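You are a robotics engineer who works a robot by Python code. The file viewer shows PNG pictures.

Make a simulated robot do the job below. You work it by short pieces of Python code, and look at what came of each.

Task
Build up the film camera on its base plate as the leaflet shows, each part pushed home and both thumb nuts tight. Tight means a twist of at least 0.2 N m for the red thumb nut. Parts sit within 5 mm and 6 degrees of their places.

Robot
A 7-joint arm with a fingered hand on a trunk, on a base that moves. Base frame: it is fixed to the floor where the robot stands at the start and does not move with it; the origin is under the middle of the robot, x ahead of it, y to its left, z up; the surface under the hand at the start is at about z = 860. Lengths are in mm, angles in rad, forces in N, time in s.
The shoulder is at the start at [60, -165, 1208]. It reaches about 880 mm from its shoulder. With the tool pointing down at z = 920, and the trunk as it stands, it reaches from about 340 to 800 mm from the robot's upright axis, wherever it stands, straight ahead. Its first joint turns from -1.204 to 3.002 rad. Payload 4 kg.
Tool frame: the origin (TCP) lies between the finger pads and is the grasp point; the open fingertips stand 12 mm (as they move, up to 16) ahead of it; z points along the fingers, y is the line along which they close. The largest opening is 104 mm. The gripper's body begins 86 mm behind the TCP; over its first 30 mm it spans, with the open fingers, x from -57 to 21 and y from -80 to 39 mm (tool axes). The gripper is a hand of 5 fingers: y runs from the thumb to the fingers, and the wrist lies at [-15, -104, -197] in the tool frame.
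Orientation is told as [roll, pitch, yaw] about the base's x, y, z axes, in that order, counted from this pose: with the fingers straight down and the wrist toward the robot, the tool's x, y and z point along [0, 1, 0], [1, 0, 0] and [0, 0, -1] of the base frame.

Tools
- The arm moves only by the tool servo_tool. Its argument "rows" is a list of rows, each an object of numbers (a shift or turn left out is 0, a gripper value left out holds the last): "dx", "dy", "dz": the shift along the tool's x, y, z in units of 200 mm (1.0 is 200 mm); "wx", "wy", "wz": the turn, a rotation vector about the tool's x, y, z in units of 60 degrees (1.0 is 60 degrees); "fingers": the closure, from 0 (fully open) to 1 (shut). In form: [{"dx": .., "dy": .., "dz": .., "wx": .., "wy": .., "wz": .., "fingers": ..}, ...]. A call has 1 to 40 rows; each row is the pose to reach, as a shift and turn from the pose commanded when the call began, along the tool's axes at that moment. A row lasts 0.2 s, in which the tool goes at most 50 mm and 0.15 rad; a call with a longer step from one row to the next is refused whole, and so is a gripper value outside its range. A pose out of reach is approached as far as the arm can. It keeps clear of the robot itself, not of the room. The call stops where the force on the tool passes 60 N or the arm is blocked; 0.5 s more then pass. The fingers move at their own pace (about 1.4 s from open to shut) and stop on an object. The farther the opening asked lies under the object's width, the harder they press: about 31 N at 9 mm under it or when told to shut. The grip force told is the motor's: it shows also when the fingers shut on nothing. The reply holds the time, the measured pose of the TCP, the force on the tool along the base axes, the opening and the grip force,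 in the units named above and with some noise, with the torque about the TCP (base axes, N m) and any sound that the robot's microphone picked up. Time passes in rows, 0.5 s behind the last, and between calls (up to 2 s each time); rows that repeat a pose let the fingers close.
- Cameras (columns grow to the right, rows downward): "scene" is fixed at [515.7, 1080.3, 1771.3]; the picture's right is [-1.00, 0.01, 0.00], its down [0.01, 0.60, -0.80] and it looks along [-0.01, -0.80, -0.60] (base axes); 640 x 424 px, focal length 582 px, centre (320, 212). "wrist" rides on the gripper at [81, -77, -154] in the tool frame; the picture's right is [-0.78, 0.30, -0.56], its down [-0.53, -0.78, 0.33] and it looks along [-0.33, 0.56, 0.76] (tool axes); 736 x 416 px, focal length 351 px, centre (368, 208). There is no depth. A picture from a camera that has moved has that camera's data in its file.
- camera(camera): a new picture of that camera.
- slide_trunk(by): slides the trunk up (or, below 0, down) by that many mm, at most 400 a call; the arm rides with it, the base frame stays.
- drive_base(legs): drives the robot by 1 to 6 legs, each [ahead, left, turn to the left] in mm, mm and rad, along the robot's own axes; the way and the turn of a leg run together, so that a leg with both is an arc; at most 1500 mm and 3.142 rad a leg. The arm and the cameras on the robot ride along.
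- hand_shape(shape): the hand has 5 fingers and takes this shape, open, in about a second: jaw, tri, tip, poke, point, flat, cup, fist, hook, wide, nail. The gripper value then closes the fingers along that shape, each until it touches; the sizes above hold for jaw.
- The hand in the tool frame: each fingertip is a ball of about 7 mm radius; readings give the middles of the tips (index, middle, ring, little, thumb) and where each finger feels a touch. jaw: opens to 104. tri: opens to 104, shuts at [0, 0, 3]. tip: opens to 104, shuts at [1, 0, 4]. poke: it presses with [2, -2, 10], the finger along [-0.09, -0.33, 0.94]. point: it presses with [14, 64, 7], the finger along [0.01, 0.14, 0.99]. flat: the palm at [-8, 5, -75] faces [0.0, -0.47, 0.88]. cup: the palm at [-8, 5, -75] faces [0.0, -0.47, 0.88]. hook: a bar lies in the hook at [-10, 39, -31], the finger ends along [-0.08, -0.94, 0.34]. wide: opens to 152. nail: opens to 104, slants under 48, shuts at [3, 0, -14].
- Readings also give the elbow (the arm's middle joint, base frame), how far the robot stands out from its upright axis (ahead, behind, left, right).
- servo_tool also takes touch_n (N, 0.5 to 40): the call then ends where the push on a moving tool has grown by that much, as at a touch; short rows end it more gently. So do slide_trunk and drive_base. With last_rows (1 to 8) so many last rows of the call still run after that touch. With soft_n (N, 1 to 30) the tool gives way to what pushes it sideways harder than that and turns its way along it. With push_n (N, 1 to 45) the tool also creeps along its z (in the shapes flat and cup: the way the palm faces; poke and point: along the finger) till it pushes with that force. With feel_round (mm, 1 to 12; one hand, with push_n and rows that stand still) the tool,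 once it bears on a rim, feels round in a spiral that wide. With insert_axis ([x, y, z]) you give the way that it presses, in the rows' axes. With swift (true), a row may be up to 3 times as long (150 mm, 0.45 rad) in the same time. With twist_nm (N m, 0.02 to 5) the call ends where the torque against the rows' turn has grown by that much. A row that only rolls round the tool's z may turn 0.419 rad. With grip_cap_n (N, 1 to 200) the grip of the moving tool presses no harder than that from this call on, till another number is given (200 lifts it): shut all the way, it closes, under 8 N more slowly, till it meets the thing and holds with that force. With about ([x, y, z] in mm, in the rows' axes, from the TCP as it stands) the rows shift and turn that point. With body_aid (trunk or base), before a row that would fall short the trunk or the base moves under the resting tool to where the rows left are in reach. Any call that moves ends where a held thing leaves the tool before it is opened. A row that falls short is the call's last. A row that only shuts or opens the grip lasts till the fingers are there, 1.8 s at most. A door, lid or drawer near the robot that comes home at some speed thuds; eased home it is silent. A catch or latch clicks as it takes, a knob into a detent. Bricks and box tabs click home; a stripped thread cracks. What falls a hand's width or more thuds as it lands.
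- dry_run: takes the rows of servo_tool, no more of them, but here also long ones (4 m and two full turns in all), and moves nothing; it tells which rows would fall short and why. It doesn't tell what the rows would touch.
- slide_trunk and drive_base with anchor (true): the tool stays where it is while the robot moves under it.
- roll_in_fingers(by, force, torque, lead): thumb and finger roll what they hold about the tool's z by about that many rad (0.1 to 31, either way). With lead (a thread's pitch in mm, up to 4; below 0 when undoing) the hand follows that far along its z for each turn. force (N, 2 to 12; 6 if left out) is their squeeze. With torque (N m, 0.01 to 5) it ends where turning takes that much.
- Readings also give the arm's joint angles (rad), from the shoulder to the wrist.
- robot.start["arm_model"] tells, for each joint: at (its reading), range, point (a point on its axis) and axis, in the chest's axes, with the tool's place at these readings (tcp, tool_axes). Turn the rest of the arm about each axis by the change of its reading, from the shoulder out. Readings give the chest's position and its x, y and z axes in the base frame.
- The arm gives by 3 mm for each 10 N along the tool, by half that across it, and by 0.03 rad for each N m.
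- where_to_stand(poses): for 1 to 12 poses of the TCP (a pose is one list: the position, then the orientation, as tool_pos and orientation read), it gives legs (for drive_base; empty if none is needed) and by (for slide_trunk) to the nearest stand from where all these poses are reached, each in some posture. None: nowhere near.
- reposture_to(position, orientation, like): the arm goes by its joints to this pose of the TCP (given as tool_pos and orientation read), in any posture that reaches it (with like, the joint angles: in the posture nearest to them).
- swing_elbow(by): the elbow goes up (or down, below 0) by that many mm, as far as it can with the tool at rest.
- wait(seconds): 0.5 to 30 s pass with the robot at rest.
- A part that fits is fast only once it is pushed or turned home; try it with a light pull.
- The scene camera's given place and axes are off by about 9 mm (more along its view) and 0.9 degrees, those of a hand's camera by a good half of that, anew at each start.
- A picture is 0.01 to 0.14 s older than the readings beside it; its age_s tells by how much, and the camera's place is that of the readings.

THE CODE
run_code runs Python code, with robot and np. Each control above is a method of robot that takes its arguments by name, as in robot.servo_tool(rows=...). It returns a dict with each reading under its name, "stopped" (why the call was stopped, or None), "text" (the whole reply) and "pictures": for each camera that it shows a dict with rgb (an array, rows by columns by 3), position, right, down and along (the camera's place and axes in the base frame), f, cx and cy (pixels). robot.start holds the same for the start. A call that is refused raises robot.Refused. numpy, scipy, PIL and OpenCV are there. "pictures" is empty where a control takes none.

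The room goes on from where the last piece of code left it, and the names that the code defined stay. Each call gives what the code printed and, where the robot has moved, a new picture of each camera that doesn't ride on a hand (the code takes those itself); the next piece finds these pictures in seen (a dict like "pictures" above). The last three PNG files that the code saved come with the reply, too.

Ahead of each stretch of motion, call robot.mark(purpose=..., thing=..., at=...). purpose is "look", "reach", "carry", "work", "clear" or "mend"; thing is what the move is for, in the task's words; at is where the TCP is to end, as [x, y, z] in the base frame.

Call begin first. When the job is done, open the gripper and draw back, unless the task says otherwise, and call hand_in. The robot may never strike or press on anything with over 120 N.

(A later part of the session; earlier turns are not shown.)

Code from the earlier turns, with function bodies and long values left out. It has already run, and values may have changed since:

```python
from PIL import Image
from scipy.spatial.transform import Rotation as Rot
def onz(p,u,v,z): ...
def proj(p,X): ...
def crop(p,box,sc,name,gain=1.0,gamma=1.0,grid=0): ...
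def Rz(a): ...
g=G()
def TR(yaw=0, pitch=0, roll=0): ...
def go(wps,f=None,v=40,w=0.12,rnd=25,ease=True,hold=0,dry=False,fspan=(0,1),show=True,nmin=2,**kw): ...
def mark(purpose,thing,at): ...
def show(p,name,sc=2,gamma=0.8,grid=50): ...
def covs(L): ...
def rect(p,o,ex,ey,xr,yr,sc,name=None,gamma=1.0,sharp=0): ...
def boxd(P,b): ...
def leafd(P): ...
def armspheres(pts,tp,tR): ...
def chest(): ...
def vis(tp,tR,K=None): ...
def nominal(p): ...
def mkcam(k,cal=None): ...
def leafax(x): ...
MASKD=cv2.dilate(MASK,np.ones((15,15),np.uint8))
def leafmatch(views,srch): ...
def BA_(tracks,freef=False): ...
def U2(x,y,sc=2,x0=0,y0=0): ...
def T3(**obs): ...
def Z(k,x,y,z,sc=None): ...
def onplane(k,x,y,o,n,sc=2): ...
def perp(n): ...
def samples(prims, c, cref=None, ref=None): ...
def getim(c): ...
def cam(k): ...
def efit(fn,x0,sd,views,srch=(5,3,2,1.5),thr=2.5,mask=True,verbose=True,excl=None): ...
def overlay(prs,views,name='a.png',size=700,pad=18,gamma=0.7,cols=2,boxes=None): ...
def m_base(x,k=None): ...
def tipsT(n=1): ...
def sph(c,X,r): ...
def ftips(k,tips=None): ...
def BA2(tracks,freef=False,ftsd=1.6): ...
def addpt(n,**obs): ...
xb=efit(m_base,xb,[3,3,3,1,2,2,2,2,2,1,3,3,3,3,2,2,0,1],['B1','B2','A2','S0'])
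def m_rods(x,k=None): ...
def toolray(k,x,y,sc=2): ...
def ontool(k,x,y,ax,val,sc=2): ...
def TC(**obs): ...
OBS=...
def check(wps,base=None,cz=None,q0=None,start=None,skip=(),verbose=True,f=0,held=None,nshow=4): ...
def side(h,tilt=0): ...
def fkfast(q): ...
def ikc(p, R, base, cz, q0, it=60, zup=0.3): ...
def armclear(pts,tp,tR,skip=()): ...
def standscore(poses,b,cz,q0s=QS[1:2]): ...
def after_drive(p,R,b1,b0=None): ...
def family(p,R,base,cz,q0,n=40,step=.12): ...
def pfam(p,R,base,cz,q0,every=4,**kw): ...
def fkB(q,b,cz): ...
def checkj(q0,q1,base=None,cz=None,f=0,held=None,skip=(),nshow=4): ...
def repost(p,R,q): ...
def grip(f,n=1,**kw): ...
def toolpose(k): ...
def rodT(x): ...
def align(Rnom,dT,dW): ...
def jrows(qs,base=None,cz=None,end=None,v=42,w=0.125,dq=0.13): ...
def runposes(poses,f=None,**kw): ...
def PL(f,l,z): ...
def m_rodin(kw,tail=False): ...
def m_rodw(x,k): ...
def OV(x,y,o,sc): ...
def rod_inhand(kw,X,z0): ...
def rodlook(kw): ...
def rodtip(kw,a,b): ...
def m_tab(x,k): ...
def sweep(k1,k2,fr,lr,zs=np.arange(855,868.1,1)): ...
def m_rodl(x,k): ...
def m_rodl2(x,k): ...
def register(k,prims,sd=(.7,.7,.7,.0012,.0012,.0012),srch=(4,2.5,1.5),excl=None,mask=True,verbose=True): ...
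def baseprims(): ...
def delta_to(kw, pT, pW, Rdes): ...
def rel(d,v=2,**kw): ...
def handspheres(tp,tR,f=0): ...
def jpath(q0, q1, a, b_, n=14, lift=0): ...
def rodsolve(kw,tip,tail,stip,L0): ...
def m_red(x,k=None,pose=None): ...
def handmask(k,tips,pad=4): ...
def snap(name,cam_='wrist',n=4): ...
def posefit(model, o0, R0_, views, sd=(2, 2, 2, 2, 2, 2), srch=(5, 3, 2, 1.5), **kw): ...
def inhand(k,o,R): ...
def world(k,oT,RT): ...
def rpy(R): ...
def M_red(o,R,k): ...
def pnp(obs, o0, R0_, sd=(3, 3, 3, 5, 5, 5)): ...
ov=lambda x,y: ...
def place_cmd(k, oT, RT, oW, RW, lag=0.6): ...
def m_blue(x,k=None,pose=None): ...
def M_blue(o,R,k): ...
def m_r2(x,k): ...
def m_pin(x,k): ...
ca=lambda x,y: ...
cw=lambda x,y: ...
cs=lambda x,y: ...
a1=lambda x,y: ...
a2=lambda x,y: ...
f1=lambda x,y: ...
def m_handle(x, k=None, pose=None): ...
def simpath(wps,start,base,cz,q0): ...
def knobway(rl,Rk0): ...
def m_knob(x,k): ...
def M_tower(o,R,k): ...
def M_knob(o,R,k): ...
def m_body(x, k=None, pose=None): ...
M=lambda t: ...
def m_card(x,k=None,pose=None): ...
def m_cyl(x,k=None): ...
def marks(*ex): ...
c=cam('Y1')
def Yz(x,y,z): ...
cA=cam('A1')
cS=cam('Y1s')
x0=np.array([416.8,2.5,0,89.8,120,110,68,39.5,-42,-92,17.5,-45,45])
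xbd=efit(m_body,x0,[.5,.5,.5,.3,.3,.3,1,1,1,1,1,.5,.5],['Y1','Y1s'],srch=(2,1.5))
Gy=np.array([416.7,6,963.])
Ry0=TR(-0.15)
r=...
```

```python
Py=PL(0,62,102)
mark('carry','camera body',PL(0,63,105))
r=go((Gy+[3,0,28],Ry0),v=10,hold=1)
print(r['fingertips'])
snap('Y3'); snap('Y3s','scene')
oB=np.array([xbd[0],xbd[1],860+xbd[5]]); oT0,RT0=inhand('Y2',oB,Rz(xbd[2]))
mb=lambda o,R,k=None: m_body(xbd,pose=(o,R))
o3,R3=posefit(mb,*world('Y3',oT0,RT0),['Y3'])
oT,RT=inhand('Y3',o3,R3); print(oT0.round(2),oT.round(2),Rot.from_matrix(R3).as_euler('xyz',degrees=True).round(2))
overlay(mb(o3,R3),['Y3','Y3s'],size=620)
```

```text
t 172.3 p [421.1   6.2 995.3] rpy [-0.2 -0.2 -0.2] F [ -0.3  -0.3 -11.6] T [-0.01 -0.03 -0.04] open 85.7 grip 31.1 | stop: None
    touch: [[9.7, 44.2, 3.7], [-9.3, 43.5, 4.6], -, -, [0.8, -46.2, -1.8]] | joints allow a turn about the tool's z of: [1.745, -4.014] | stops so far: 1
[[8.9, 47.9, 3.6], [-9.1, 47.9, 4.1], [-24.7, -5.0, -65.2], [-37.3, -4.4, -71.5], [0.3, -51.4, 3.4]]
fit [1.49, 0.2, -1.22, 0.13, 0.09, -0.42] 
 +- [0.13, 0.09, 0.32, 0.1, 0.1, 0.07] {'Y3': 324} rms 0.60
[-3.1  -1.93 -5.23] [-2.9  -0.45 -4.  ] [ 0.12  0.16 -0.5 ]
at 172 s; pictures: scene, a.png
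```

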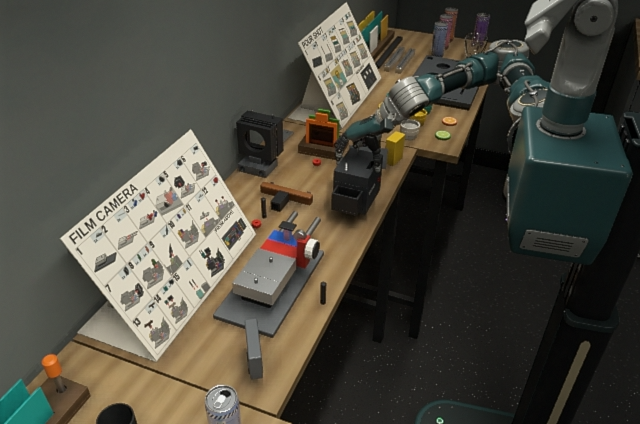

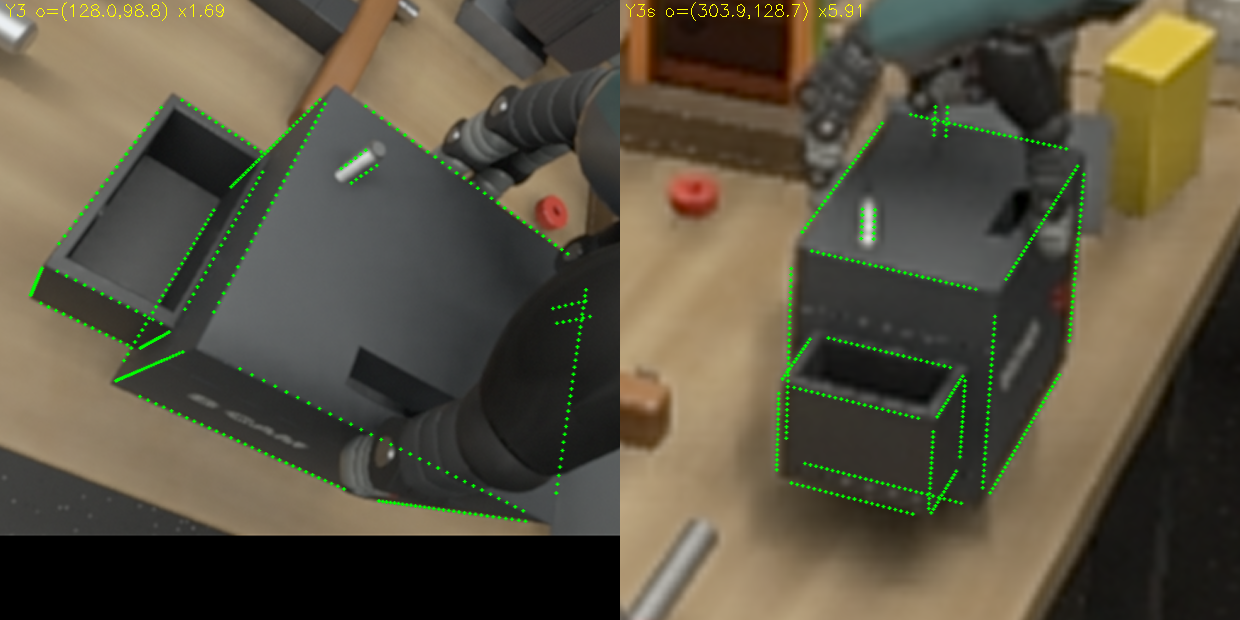

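```python
Py=PL(0.45,62.9,106); Ry1=TR(0.2)
wc=[(Gy+[70,10,95],Ry0),([530,140,1115],Ry0),([515,330,1120],Ry1),(Py+[0,3,62],Ry1),(Py+[0,2,20],Ry1)]
hb=[(x-2.9,y,z,5) for x in(-55,0,55) for y in(-40,40) for z in (50,101)]+[(90,y,80,5) for y in(-30,30)]+[(-70,0,85,4)]
check(wc,held=hb,skip=('body','pocket','studs'),f=0.15,nshow=5)
r=go((Gy+[22,3,52],Ry0),v=18,ease=True)
snap('Y4'); o4,R4=posefit(mb,*world('Y4',oT,RT),['Y4']); oT4,RT4=inhand('Y4',o4,R4); print(oT4.round(2),Rot.from_matrix(R4).as_euler('xyz',degrees=True).round(2))
if abs(oT4[2]-oT[2])<0.8:
    r=go(wc,v=38,rnd=35)
    snap('Y5'); snap('Y5s','scene'); o5,R5=posefit(mb,*world('Y5',oT4,RT4),['Y5']); oT5,RT5=inhand('Y5',o5,R5); print(oT5.round(2),o5.round(1),Rot.from_matrix(R5).as_euler('xyz',degrees=True).round(2))
    overlay(mb(o5,R5)+m_base(xb),['Y5','Y5s'],size=700)
```

```text
ik err 0.000 margin (0.21, 4) q [ 1.45  0.2  -1.34  1.62  0.81 -1.71  1.42] elbow [ 364.   62. 1191.]
    arm [('tower', 141, 22, 0.96), ('knob', 157, 22, 0.96), ('post', 181, 22, 0.96), ('teal', 182, 22, 0.0), ('block', 185, 22, 0.96)]
    hand [('tower', 84, 52, 0.96), ('teal', 90, 13, 0.0), ('knob', 92, 52, 0.96), ('block', 103, 0, 0.96), ('handle', 109, 0, 0.0)]
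    held [('tower', 0, 1, 0.83), ('block', 9, 1, 0.96), ('teal', 13, 3, 0.04), ('knob', 22, 1, 0.96), ('redP', 23, 1, 0.96)]
t 173.4 p [ 439.7    8.  1017.3] rpy [-0.2 -0.2 -0.2] F [  0.1   0.5 -11.3] T [-0.01 -0.02 -0.02] open 85.7 grip 31.2 | stop: None
    touch: [[8.6, 44.7, 4.2], [-9.5, 44.5, 5.0], -, -, [1.6, -45.1, -1.7]] | joints allow a turn about the tool's z of: [1.92, -3.84] | stops so far: 1
fit [-0.03, 0.01, 0.14, 0.04, 0.01, -0.15] 
 +- [0.14, 0.1, 0.3, 0.1, 0.11, 0.07] {'Y4': 307} rms 0.60
[-2.88 -0.48 -4.14] [ 0.17  0.21 -0.63]
t 176.9 p [ 501.6  392.1 1056.2] rpy [-0.2 -0.2 -0.2] F [  0.4  -0.1 -11.2] T [ 0.01 -0.02 -0.02] open 85.2 grip 30.7 | stop: None
    touch: [[8.0, 44.5, 4.3], [-9.0, 45.1, 4.5], -, -, [0.0, -46.1, -1.5]] | joints allow a turn about the tool's z of: [1.745, -2.793] | stops so far: 1
fit [0.08, -0.39, -0.31, -0.42, 0.16, 0.22] 
 +- [0.14, 0.1, 0.29, 0.1, 0.1, 0.07] {'Y5': 302} rms 0.49
[-3.27 -0.4  -3.83] [ 501.4  388.4 1059.8] [-0.31  0.27 -0.49]
at 177 s; pictures: scene, a.png
```

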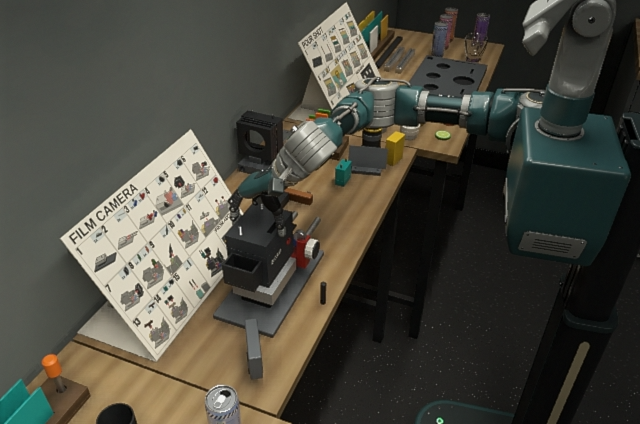

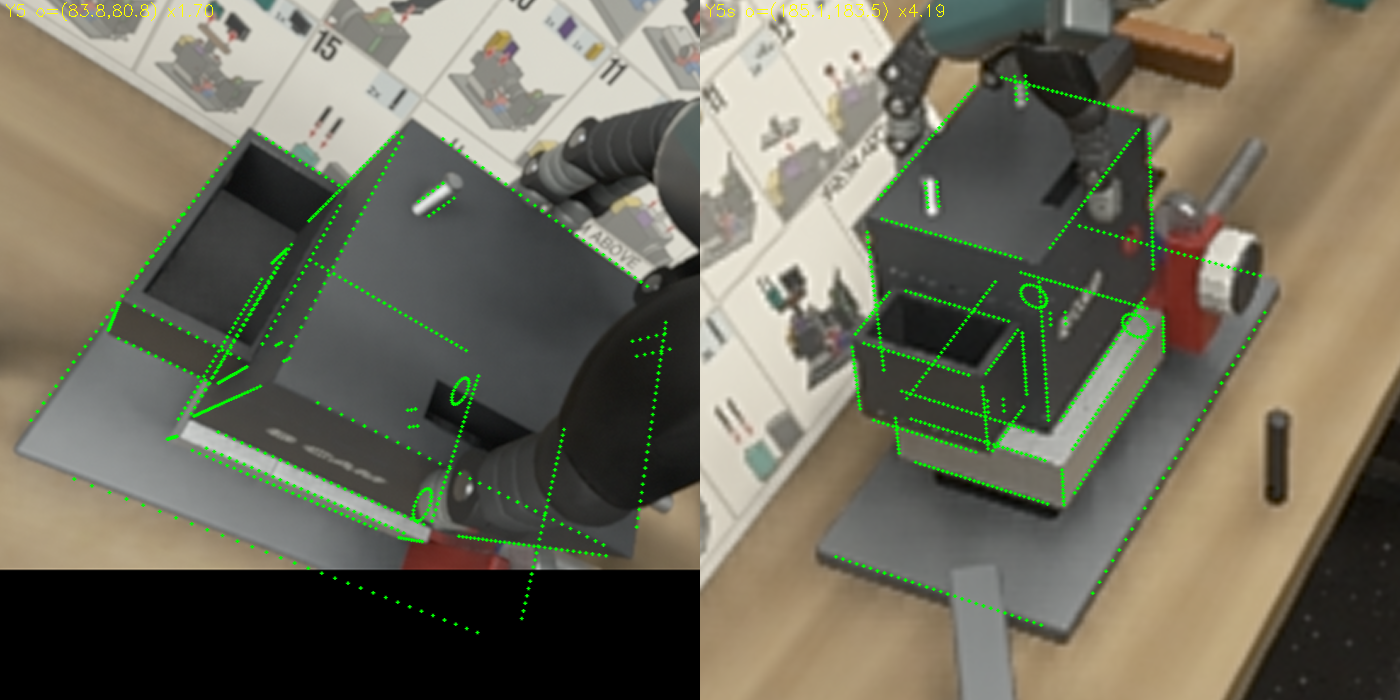

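```python
print(xb)
c=cam('Y5'); crop(c,(80,230,400,416),4,'a.png',gamma=0.7)
for n,P in dict(rn=PL(-46,120,0),rnb=PL(-46,120,-30),fn=PL(-46,0,0),rf=PL(46,120,0)).items():
    u=proj(c,P[None])[0]; print(n,((u+0.5-[80,230])*4).round())
```

```text
[ 4.97632244e+02  3.25394097e+02  9.30095183e+02 -1.06592513e-01
  9.19520862e+01  1.20457916e+02  3.01065579e+01  1.44874061e+01
  5.98471473e+01  7.68271533e+00  1.42005468e+02 -1.09287433e+02
  1.70293379e+02 -5.78397546e+01  3.01137119e+01  1.00344791e+02
  1.00000000e+01  3.89034748e+00]
rn [437. 431.]
rnb [410. 439.]
fn [1016.  679.]
rf [696. -13.]
at 177 s; pictures: a.png
```

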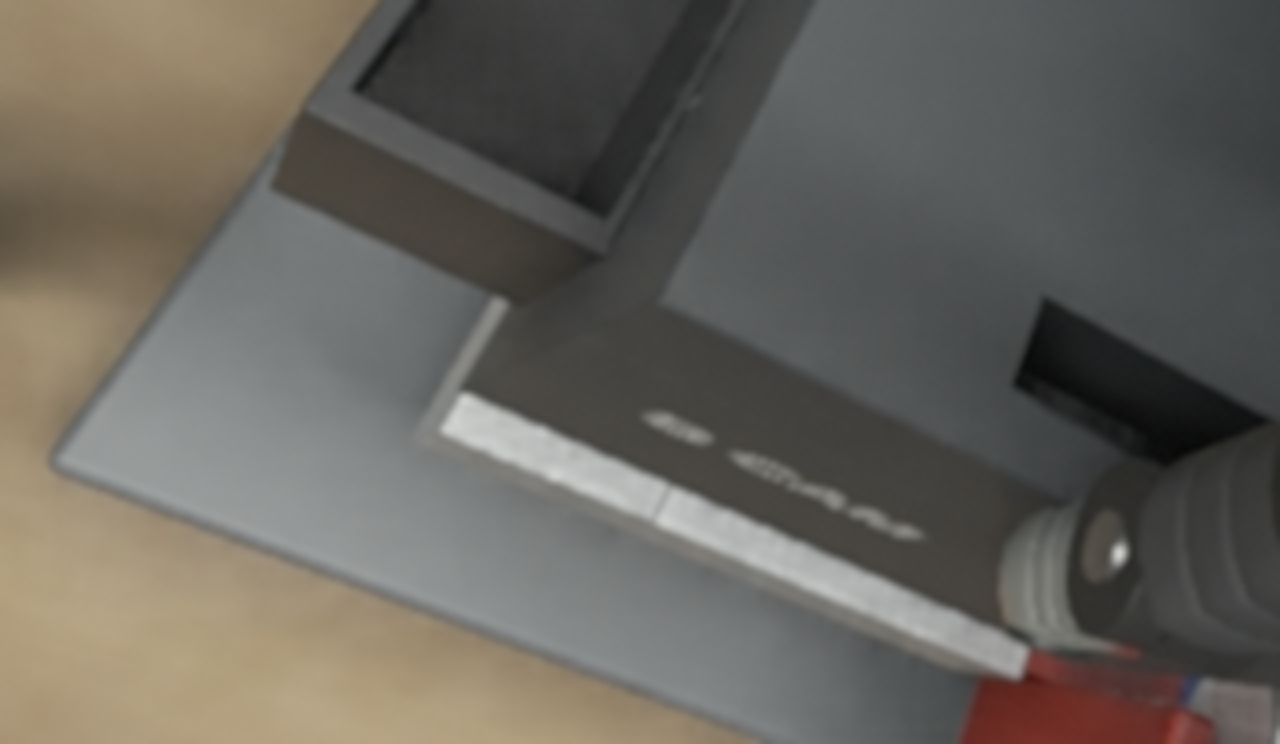

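```python
Ry2=TR(0.6)
r=go([(np.array([495.3,387.5,1050]),Ry2)],v=4,ease=False,hold=1)
print(g.p-[498.4,389,0])
e=np.array([498.4,389])-g.p[:2]
r=go([(np.r_[g.cp[:2]+0.8*e,1047],Ry2),(np.r_[g.cp[:2]+0.8*e,1033],Ry2)],v=3,ease=False,rnd=2,touch_n=6)
print(r['text'])
snap('Y6'); o6,R6=posefit(mb,*world('Y6',oT5,RT5),['Y6']); print(o6.round(1),Rot.from_matrix(R6).as_euler('xyz',degrees=True).round(2))
crop(cam('Y6'),(80,230,400,416),4,'a.png',gamma=0.7)
```

```text
t 178.2 p [ 496.7  387.1 1048.8] rpy [-0.2 -0.2  0.4] F [ -0.3  -0.7 -10.8] T [ 0.   -0.01  0.01] open 85.3 grip 31.1 | stop: None
    touch: [[8.4, 43.8, 4.0], [-9.2, 43.3, 3.2], -, -, [-0.2, -45.6, -2.2]] | joints allow a turn about the tool's z of: [1.745, -2.793] | stops so far: 1
[  -1.71960637   -1.9029494  1048.8       ]
t 179.8 p [ 497.9  387.8 1035.7] rpy [-0.2 -0.5  0.2] F [ 0.3 -0.5 -5.8] T [-0.02 -0.18 -0.05] open 85.3 grip 30.4 | stop: None
    touch: [[8.4, 43.7, 3.5], [-9.1, 43.8, 3.5], -, -, [-0.2, -45.9, -1.9]] | joints allow a turn about the tool's z of: [1.745, -2.793] | stops so far: 1
t: 179.8
tool_pos: [608.7, 166.7, 1035.7]
orientation: [-0.003, -0.009, -0.391]
force: [0.1, -0.6, -5.8]
ft_torque: [-0.09, -0.16, -0.05]
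opening: 85.3
grasp_force: 30.4
shape: tri
fingertips: [[9.3, 49.2, 4.3], [-9.1, 47.9, 4.1], [-25.3, -4.5, -65.2], [-37.3, -4.4, -71.5], [-0.1, -51.0, 3.1]]
touch: [[8.4, 43.7, 3.5], [-9.1, 43.8, 3.5], -, -, [-0.2, -45.9, -1.9]]
joint angles: [1.452, 0.194, -1.405, 1.639, 0.799, -1.686, 1.47]
elbow: [361.6, -86.2, 1191.1]
joints allow a turn about the tool's z of: [1.745, -2.793]
trunk travel left (down, up): [-718.0, 192.0]
robot x, y, heading: [30.3, 216.7, -0.254]
stands out: [644.0, 240.0, 240.0, 273.0]
chest position: [35.4, 213.0, 1225.0]
chest axes: [[0.9676, -0.2524, -0.0039], [0.2524, 0.9676, 0.0009], [0.0035, -0.0018, 1.0]]
stops so far: 1
fit [-0.33, 0.14, 0.03, 0.18, -0.03, 0.13] 
 +- [0.13, 0.1, 0.3, 0.1, 0.1, 0.07] {'Y6': 313} rms 0.49
[ 497.   384.6 1039.9] [-0.06  0.02  0.09]
at 180 s; pictures: scene, a.png
```

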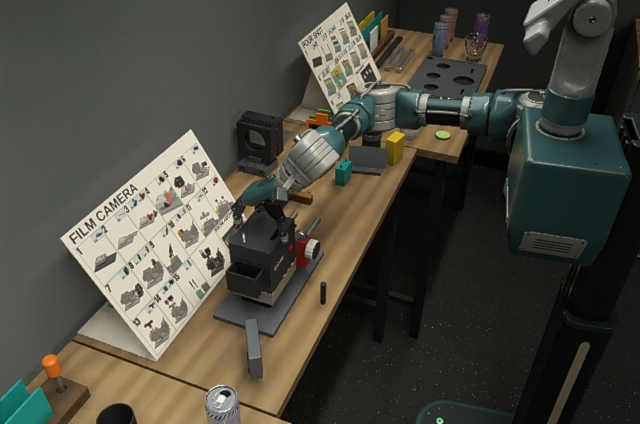

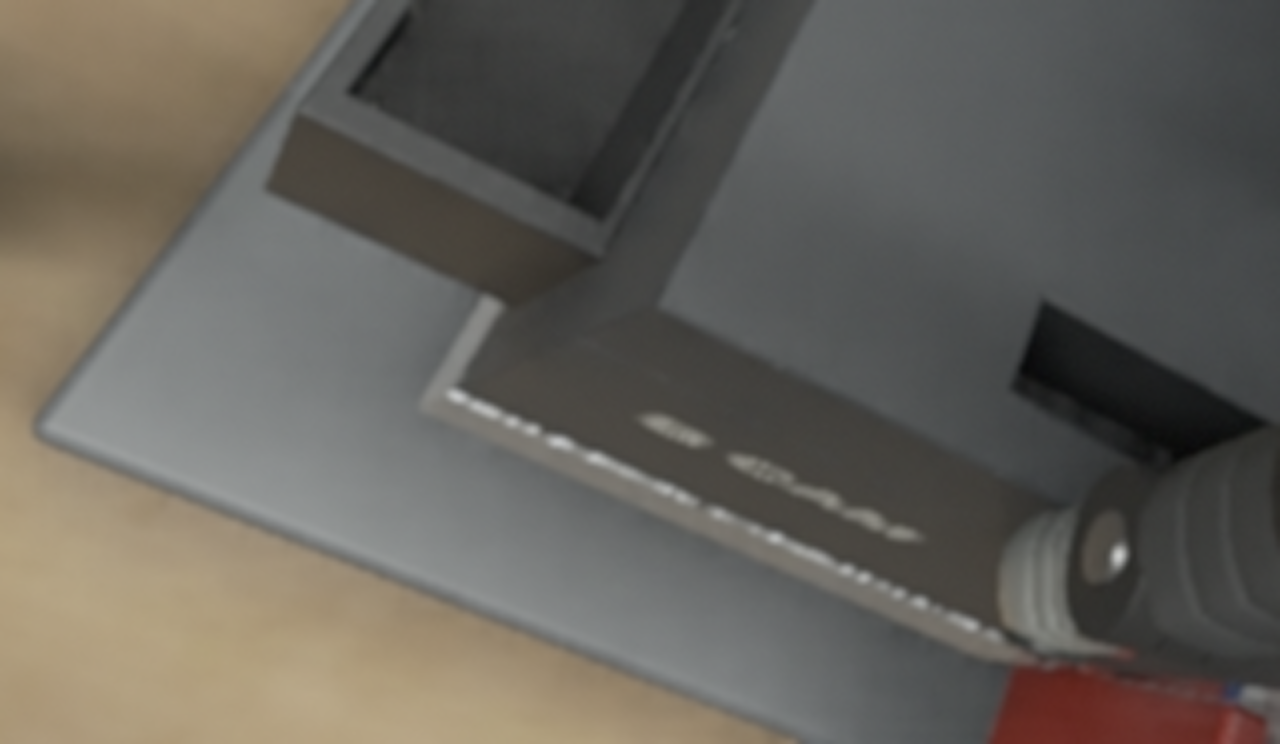

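```python
mark('work','camera body',g.p)
r=rel([0,0,-6],v=2,touch_n=16); print(r['text'].split('\n')[3], [l for l in r['text'].split('\n') if 'heard' in l])
mark('clear','camera body',g.p+[0,0,40])
r=grip(0.0)
snap('Y7'); o7,R7=posefit(mb,o6,R6,['Y7']); print(o7.round(1),Rot.from_matrix(R7).as_euler('xyz',degrees=True).round(2))
for k in OBS: print(k,OBS[k])
```

```text
t 180.6 p [ 498.1  389.  1035.6] rpy [ 0.1 -0.7  0.2] F [-0.2 -1.2  5.4] T [ 0.02 -0.07 -0.03] open 85.4 grip 31.6 | stop: None
    touch: [[9.1, 44.2, 3.5], [-9.1, 44.4, 4.9], -, -, [0.1, -46.0, -3.0]] | joints allow a turn about the tool's z of: [1.745, -2.793] | stops so far: 1
    tips [9.3, 49.2, 4.3] [-0.1, -51.0, 3.1] [[9.1, 44.2, 3.5], [-9.1, 44.4, 4.9], None, None, [0.1, -46.0, -3.0]]
force: [-0.6, -1.0, 5.4] []
t 183.6 p [ 498.9  388.6 1036.5] rpy [ 0.1 -0.7  0.2] F [1.1 0.  0.5] T [-0.01 -0.02 -0.02] open 103.9 grip 0.0 | stop: None
    mean force: [-0.08, -0.12, -2.1] | joints allow a turn about the tool's z of: [1.745, -2.793] | stops so far: 1
fit [0.35, 0.29, -0.32, 0.08, -0.12, -0.17] 
 +- [0.14, 0.1, 0.3, 0.1, 0.1, 0.08] {'Y7': 292} rms 0.48
[ 497.4  384.9 1039.6] [ 0.02 -0.1  -0.08]
table ([346, -1500, 0], [830, 1500, 860])
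wall ([800, -1500, 0], [900, 1500, 2500])
body ([372, -72, 860], [462, 64, 971])
matte ([685, -116, 860], [800, -44, 1020])
rack ([545, -300, 860], [690, -180, 890])
filt ([562, -246, 860], [662, -208, 967])
lens ([440, -292, 860], [496, -236, 962])
bat ([370, -285, 860], [420, -225, 935])
flag ([390, -220, 860], [510, -150, 915])
block ([451, 325, 860], [544, 446, 941])
plate ([426, 216, 860], [569, 496, 872])
can ([390, 690, 860], [470, 780, 1000])
mon ([395, 525, 860], [465, 630, 950])
ant1 ([364, 354, 860], [380, 370, 921])
cups ([380, -600, 860], [580, -350, 905])
teal ([490, -125, 860], [530, -65, 920])
handle ([532, 10, 860], [680, 52, 890])
ant2 ([617, 133, 860], [631, 147, 920])
rodF ([520, 155, 907], [536, 325, 923])
leaf2_0 ([np.float64(593.748), -800, 860], [800, -370, np.int64(880)])
leaf2_1 ([np.float64(603.882), -800, 860], [800, -370, np.int64(898)])
leaf2_2 ([np.float64(614.016), -800, 860], [800, -370, np.int64(916)])
leaf2_3 ([np.float64(624.15), -800, 860], [800, -370, np.int64(934)])
leaf2_4 ([np.float64(634.284), -800, 860], [800, -370, np.int64(952)])
leaf2_5 ([np.float64(644.418), -800, 860], [800, -370, np.int64(970)])
leaf2_6 ([np.float64(654.552), -800, 860], [800, -370, np.int64(988)])
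leaf2_7 ([np.float64(664.686), -800, 860], [800, -370, np.int64(1006)])
leaf2_8 ([np.float64(674.8199999999999), -800, 860], [800, -370, np.int64(1024)])
leaf2_9 ([np.float64(684.954), -800, 860], [800, -370, np.int64(1042)])
leaf2_10 ([np.float64(695.088), -800, 860], [800, -370, np.int64(1060)])
leaf2_11 ([np.float64(705.222), -800, 860], [800, -370, np.int64(1078)])
leaf2_12 ([np.float64(715.356), -800, 860], [800, -370, np.int64(1096)])
leaf2_13 ([np.float64(725.49), -800, 860], [800, -370, np.int64(1114)])
leaf2_14 ([np.float64(735.624), -800, 860], [800, -370, np.int64(1132)])
tabs ([591, -243, 860], [631, -210, 992])
pocket ([384, 60, 875], [451, 102, 931])
studs ([430, -48, 860], [441, 50, 990])
rodN ([460, 155, 907], [476, 325, 923])
redP ([453, 249, 903], [542, 325, 928])
tower ([432, 291, 903], [465, 320, 993])
post ([479, 255, 903], [516, 280, 967])
mbar ([699, -97, 860], [789, -22, 886])
socket ([593, 50, 860], [623, 105, 890])
card ([688, 120, 860], [757, 188, 871])
knob ([413, 283, 930], [432, 328, 976])
at 184 s; pictures: scene
```

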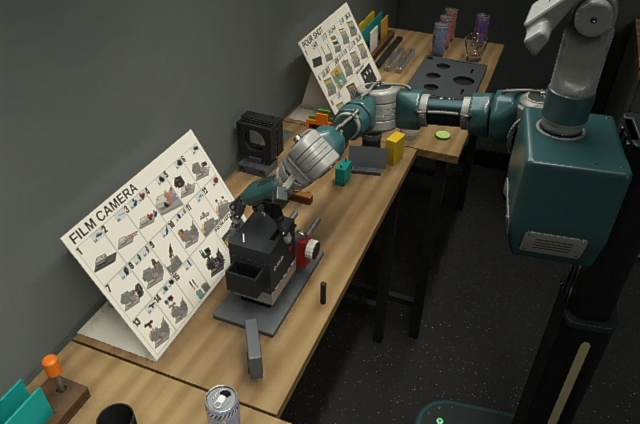

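```python
OBS['body']=([452,325,930],[543,446,1041]); OBS['pocket']=([463,445,948],[532,486,1000]); OBS['studs']=([511,337,1040],[519,434,1059]); OBS['ring']=([462,313,955],[534,325,1031])
def views_of(P,wr=True):
    out=[]
    for k in g.pics:
        try: c=cam(k)
        except Exception: continue
        P=np.array(P,float); u=proj(c,P[None])[0]; H,W=c['rgb'].shape[:2]; d=P-c['position']
        if 0<u[0]<W and 0<u[1]<H and d@c['along']>0 and c.get('cam')=='wrist':
            mk=c.get('mask',MASKD); out.append((k,u.round().tolist(),int(np.linalg.norm(d)),'hand' if mk[int(u[1]),int(u[0])] else ''))
    return out
print(views_of([467,-264,910]))
show(cam('W0'),'a.png',2); show(cam('A1'),'b.png',2); show(cam('A2'),'c.png',2)
```

```text
[('W0', [92.0, 380.0], 351, ''), ('A1', [297.0, 364.0], 425, ''), ('Y1', [534.0, 371.0], 449, ''), ('Y2', [571.0, 368.0], 429, 'hand'), ('Y3', [544.0, 372.0], 444, ''), ('Y4', [525.0, 389.0], 453, '')]
at 184 s; pictures: a.png, b.png, c.png
```

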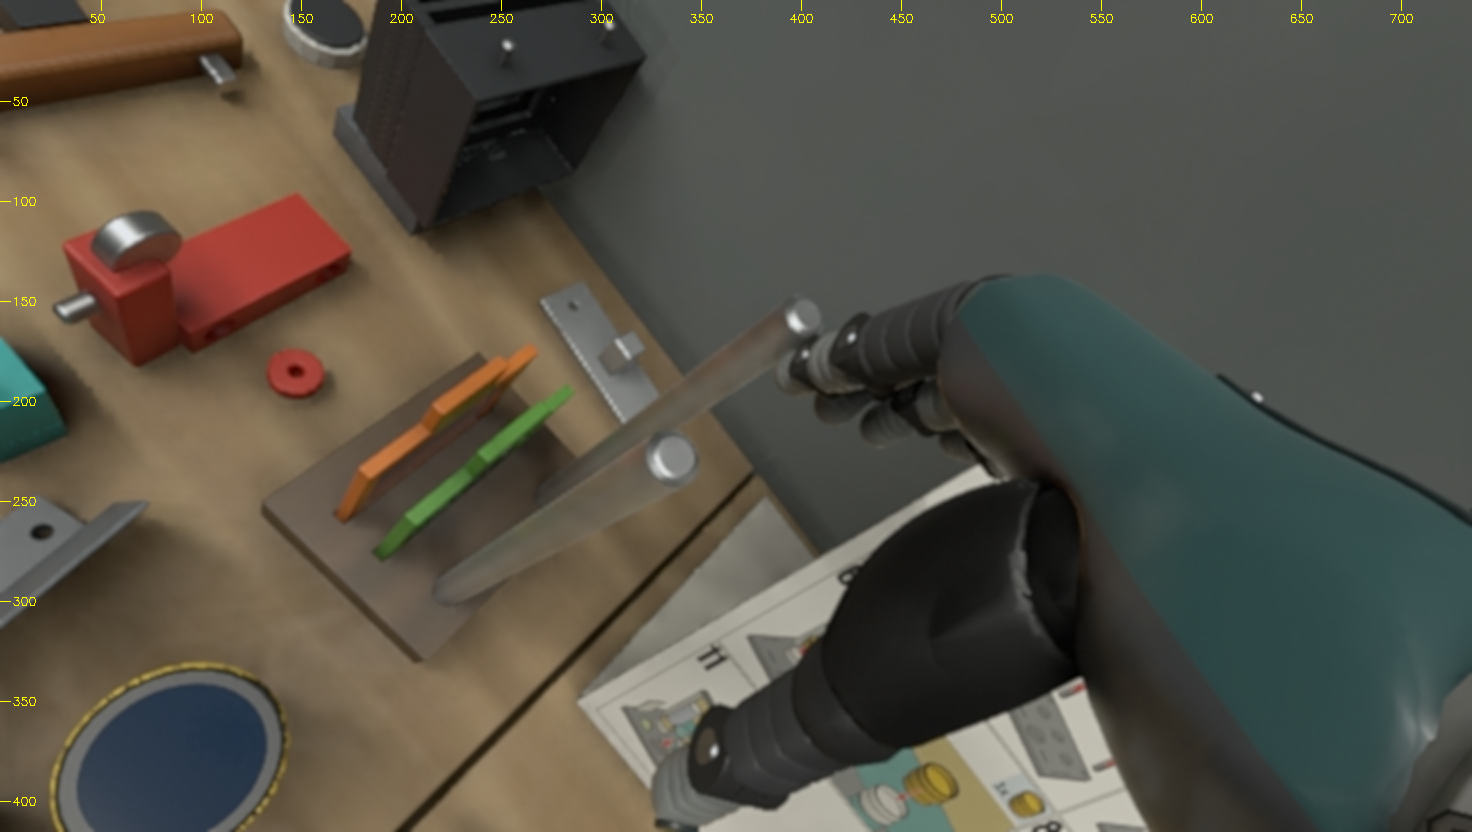

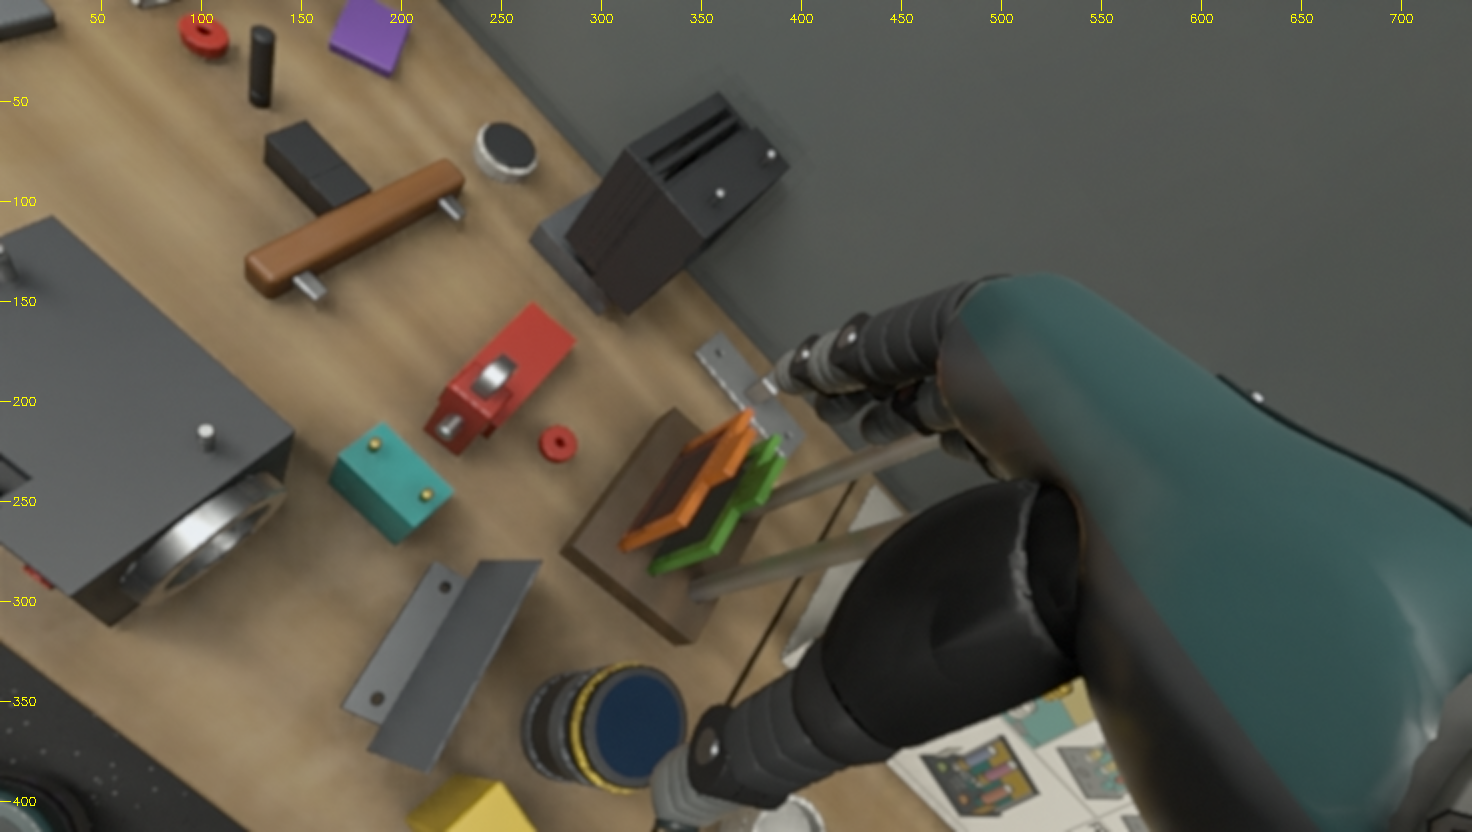

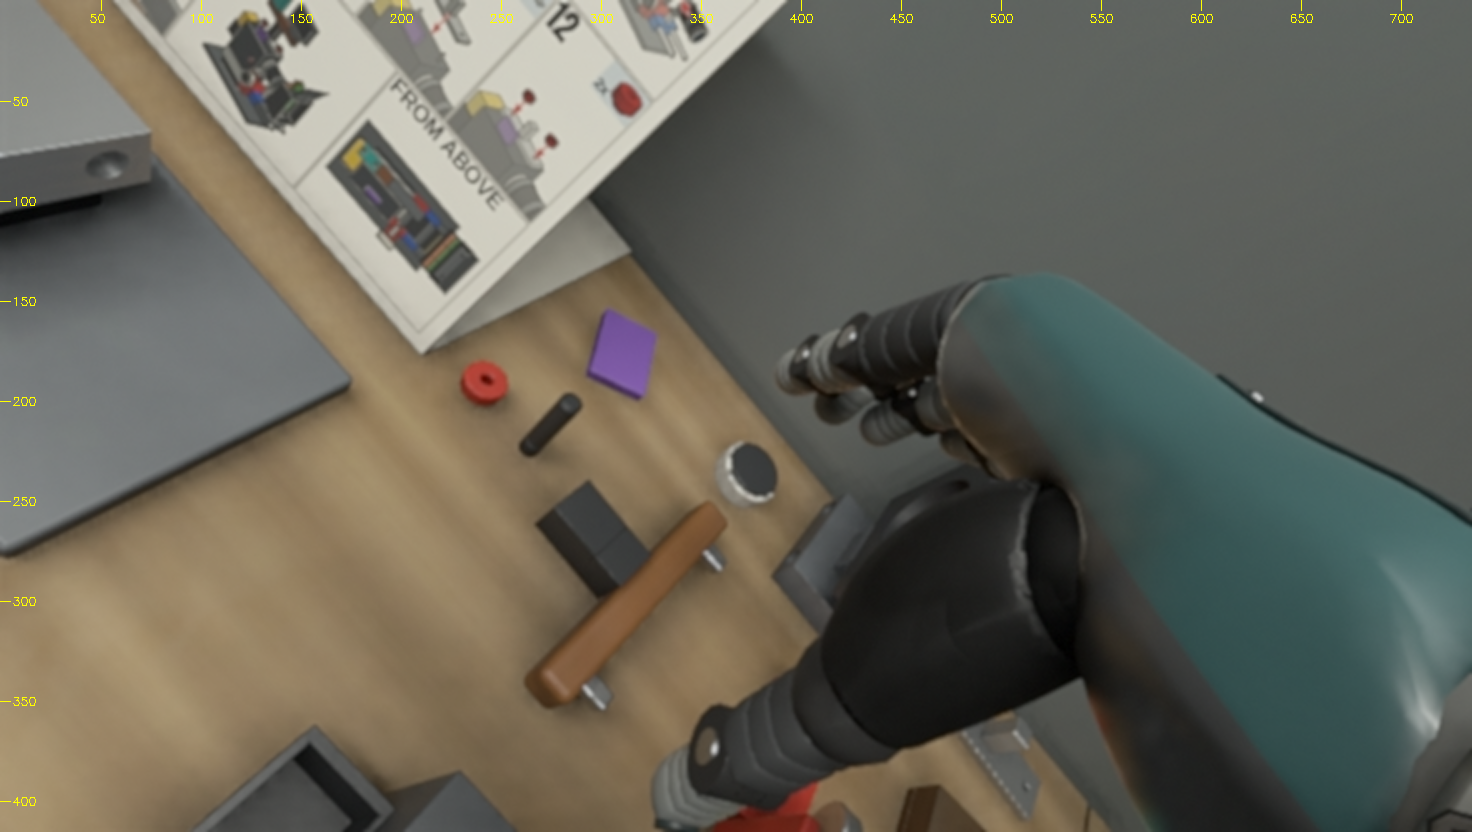

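```python
o_,ex_,ey_=leafax(g.leaf); print(o_,ex_,ey_)
snap('Y7s','scene',8)
crop(cam('Y7s'),(335,115,425,185),12,'b.png',gamma=0.6)
ims=[rect(cam(k),o_,ex_,ey_,(0,430),(0,310),3) for k in('L1','L2','L3')]
Image.fromarray(np.vstack([im[:, :] for im in ims])[::2,::2]).save('a.png')
```

```text
[611.5819629  634.02034495 868.98597454] [-1.75488203e-04 -9.99999981e-01  8.92766183e-05] [ 4.99946248e-01 -1.04160791e-05  8.66056435e-01]
at 184 s; pictures: b.png, a.png
```

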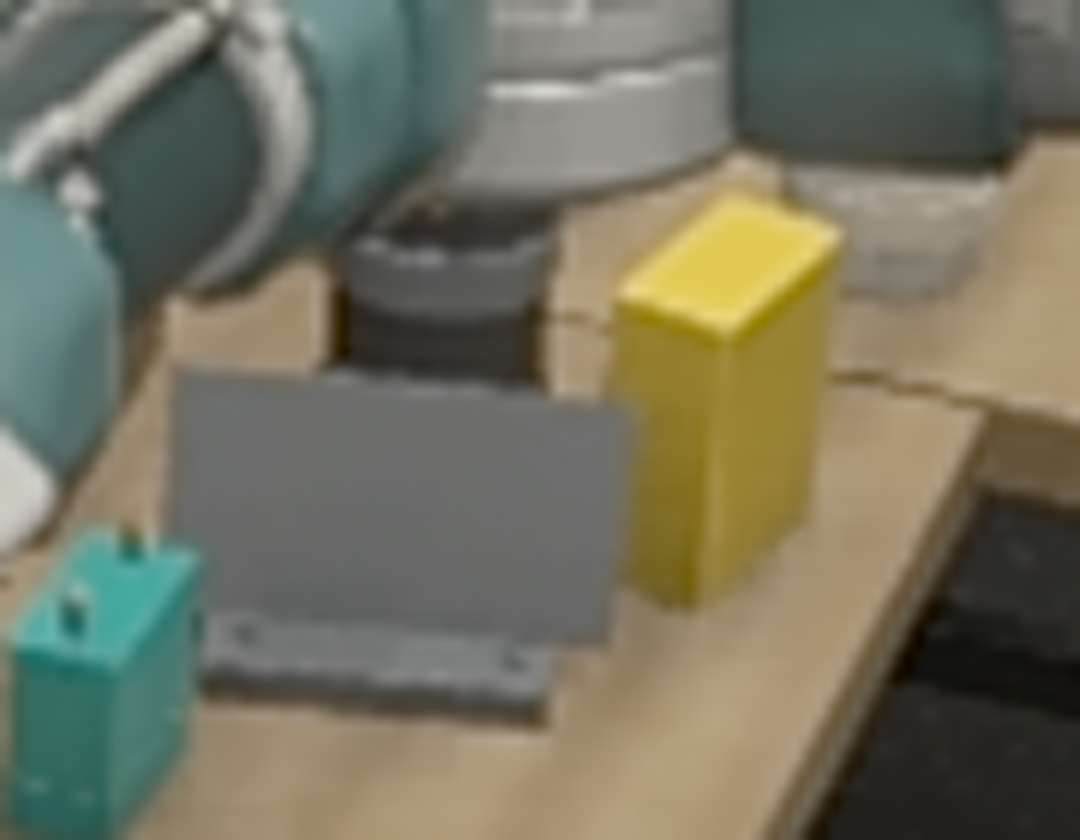

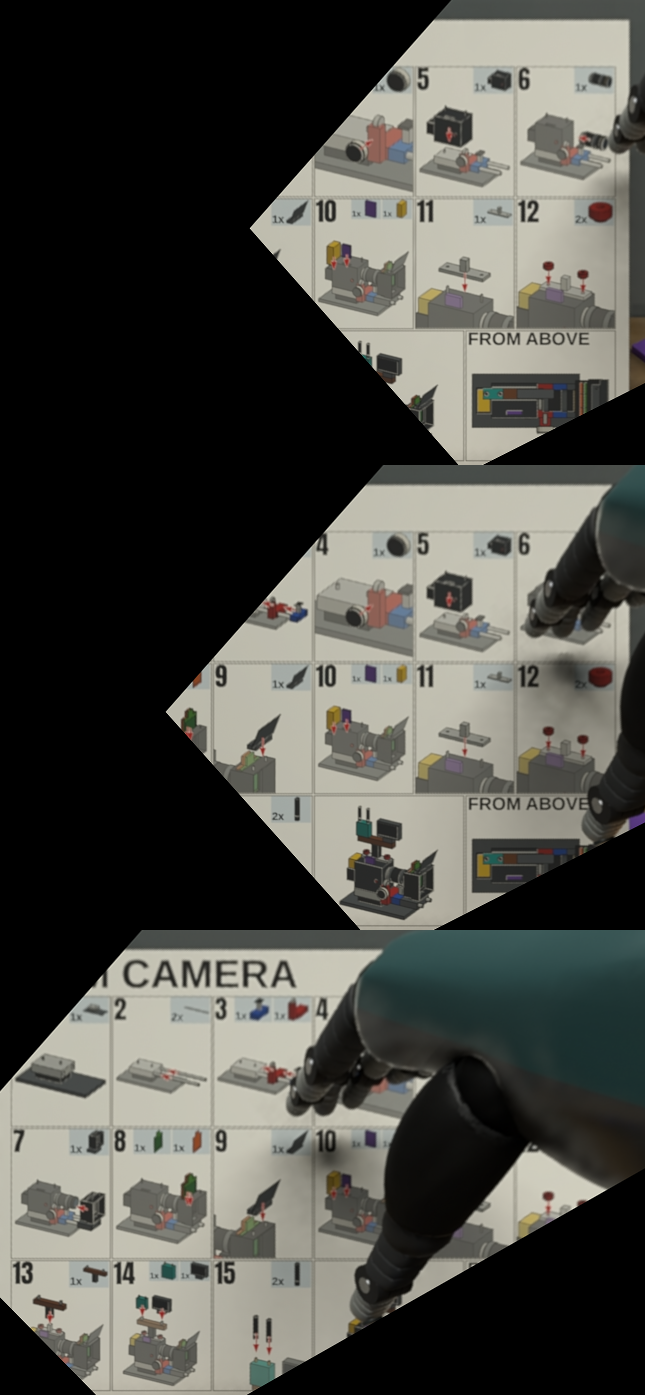

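```python
a=rect(cam('L1'),o_,ex_,ey_,(342,412),(178,268),10,gamma=0.7,sharp=1.0)
b=rect(cam('L1'),o_,ex_,ey_,(310,415),(5,95),10,gamma=0.7,sharp=1.0)
Image.fromarray(np.hstack([a,b])).save('a.png')
tiles=[]
for k in ['S0','S1','Y1s','Y3s','R13s','K2s']:
    crop(cam(k),(352,115,392,160),12,'t.png',gamma=0.6); tiles.append(np.array(Image.open('t.png')))
Image.fromarray(np.vstack([np.hstack(tiles[:3]),np.hstack(tiles[3:])])).save('b.png')
crop(cam('A1'),(245,315,355,410),10,'c.png',gamma=0.6)
```

```text
at 184 s; pictures: t.png, b.png, c.png
```

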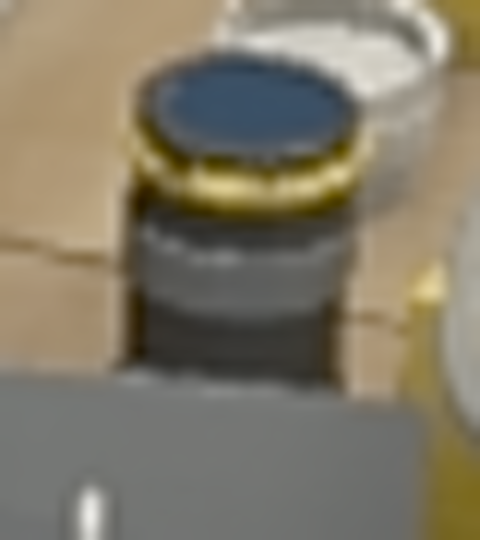

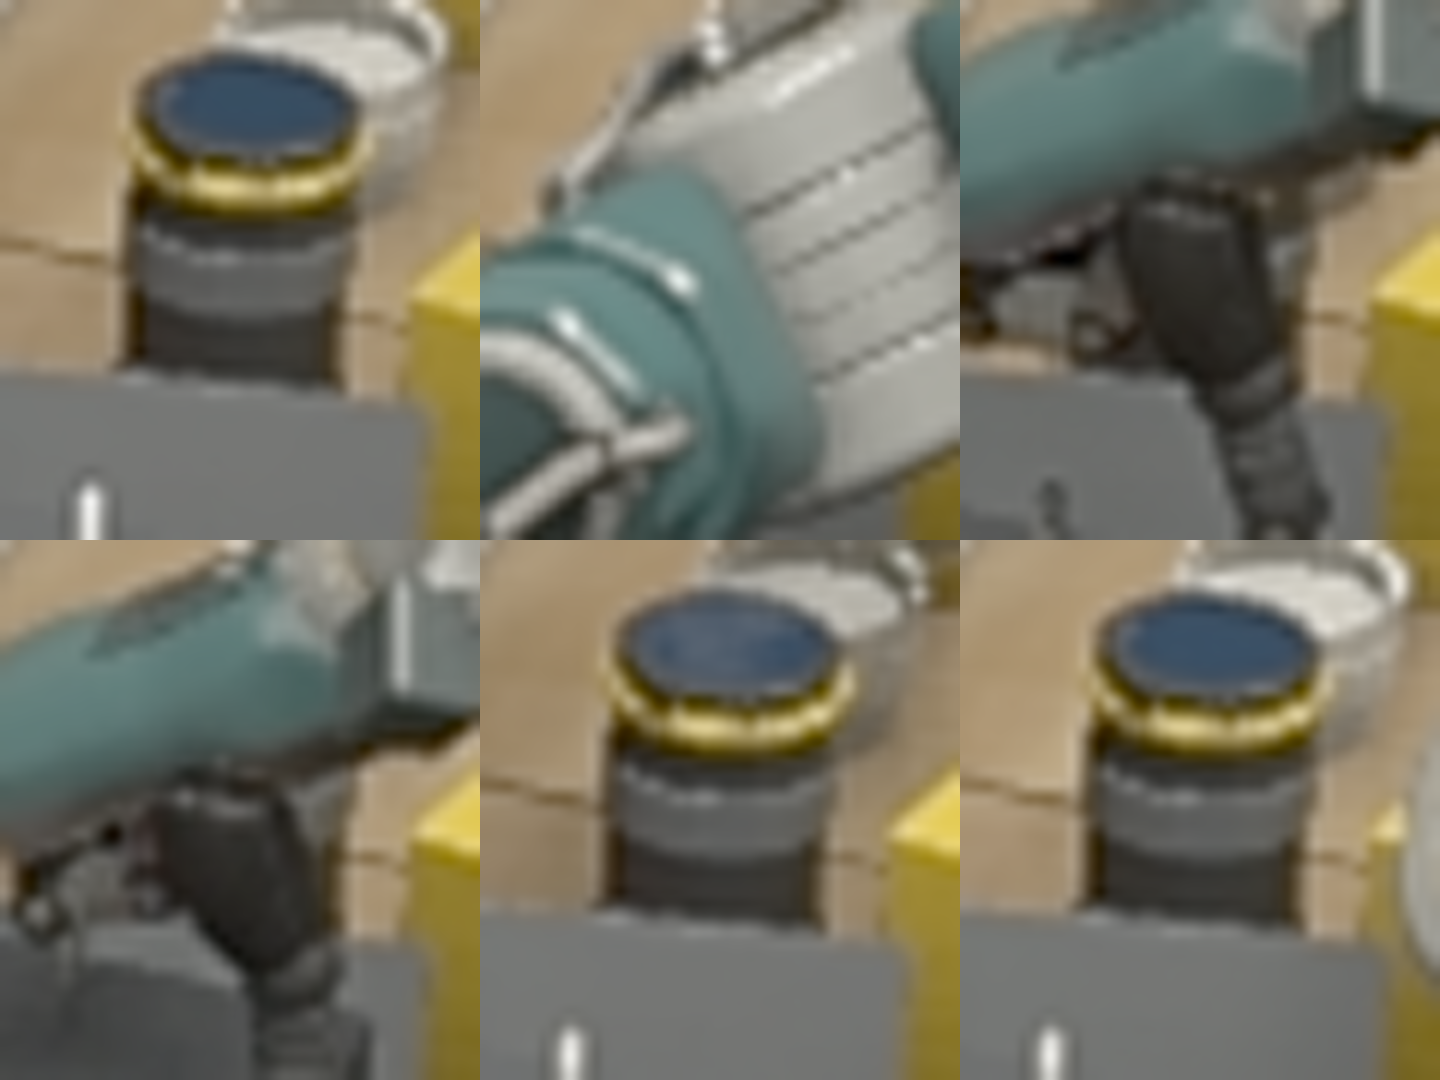

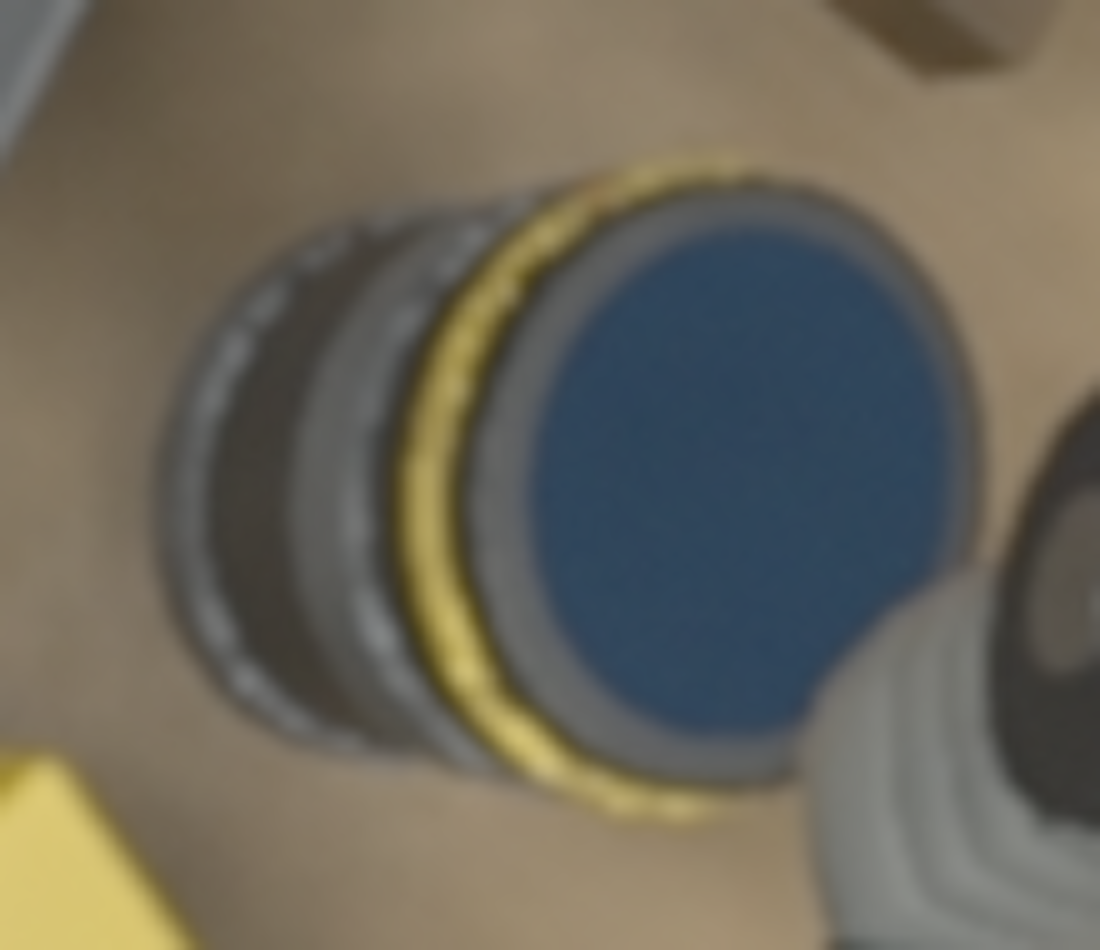

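View a.png

```text
The path a.png is not an absolute path, it should start with `/`. Maybe you meant /a.png?
```

```python
import os; print(os.getcwd())
Image.fromarray(np.hstack([a,b])).save('a.png')
def m_lenstop(x,k=None): 
    f,l,zt,r,rg,zy,ry=x; return [('circ',[f,l,zt],[0,0,1],r),('circ',[f,l,zt+1],[0,0,1],rg)]+([('circ',[f,l,zy],[0,0,1],ry)] if k=='W0' else [])
xl=efit(m_lenstop,[467,-264,961,27,22,956,29.5],[3,3,4,2,2,3,2],['W0','A1','S0','K2s'],srch=(6,4,2.5,1.5))
overlay(lambda k:m_lenstop(xl,k),['W0','A1','S0','K2s'],name='b.png',size=600)
```

```text
/workdir/runs/start0
fit [468.45, -262.75, 963.58, 27.78, 22.81, 959.69, 28.16] 
 +- [0.09, 0.1, 0.34, 0.11, 0.09, 3.21, 0.31] {'W0': 126, 'A1': 85, 'S0': 115, 'K2s': 116} rms 0.70
at 184 s; pictures: a.png, b.png
```

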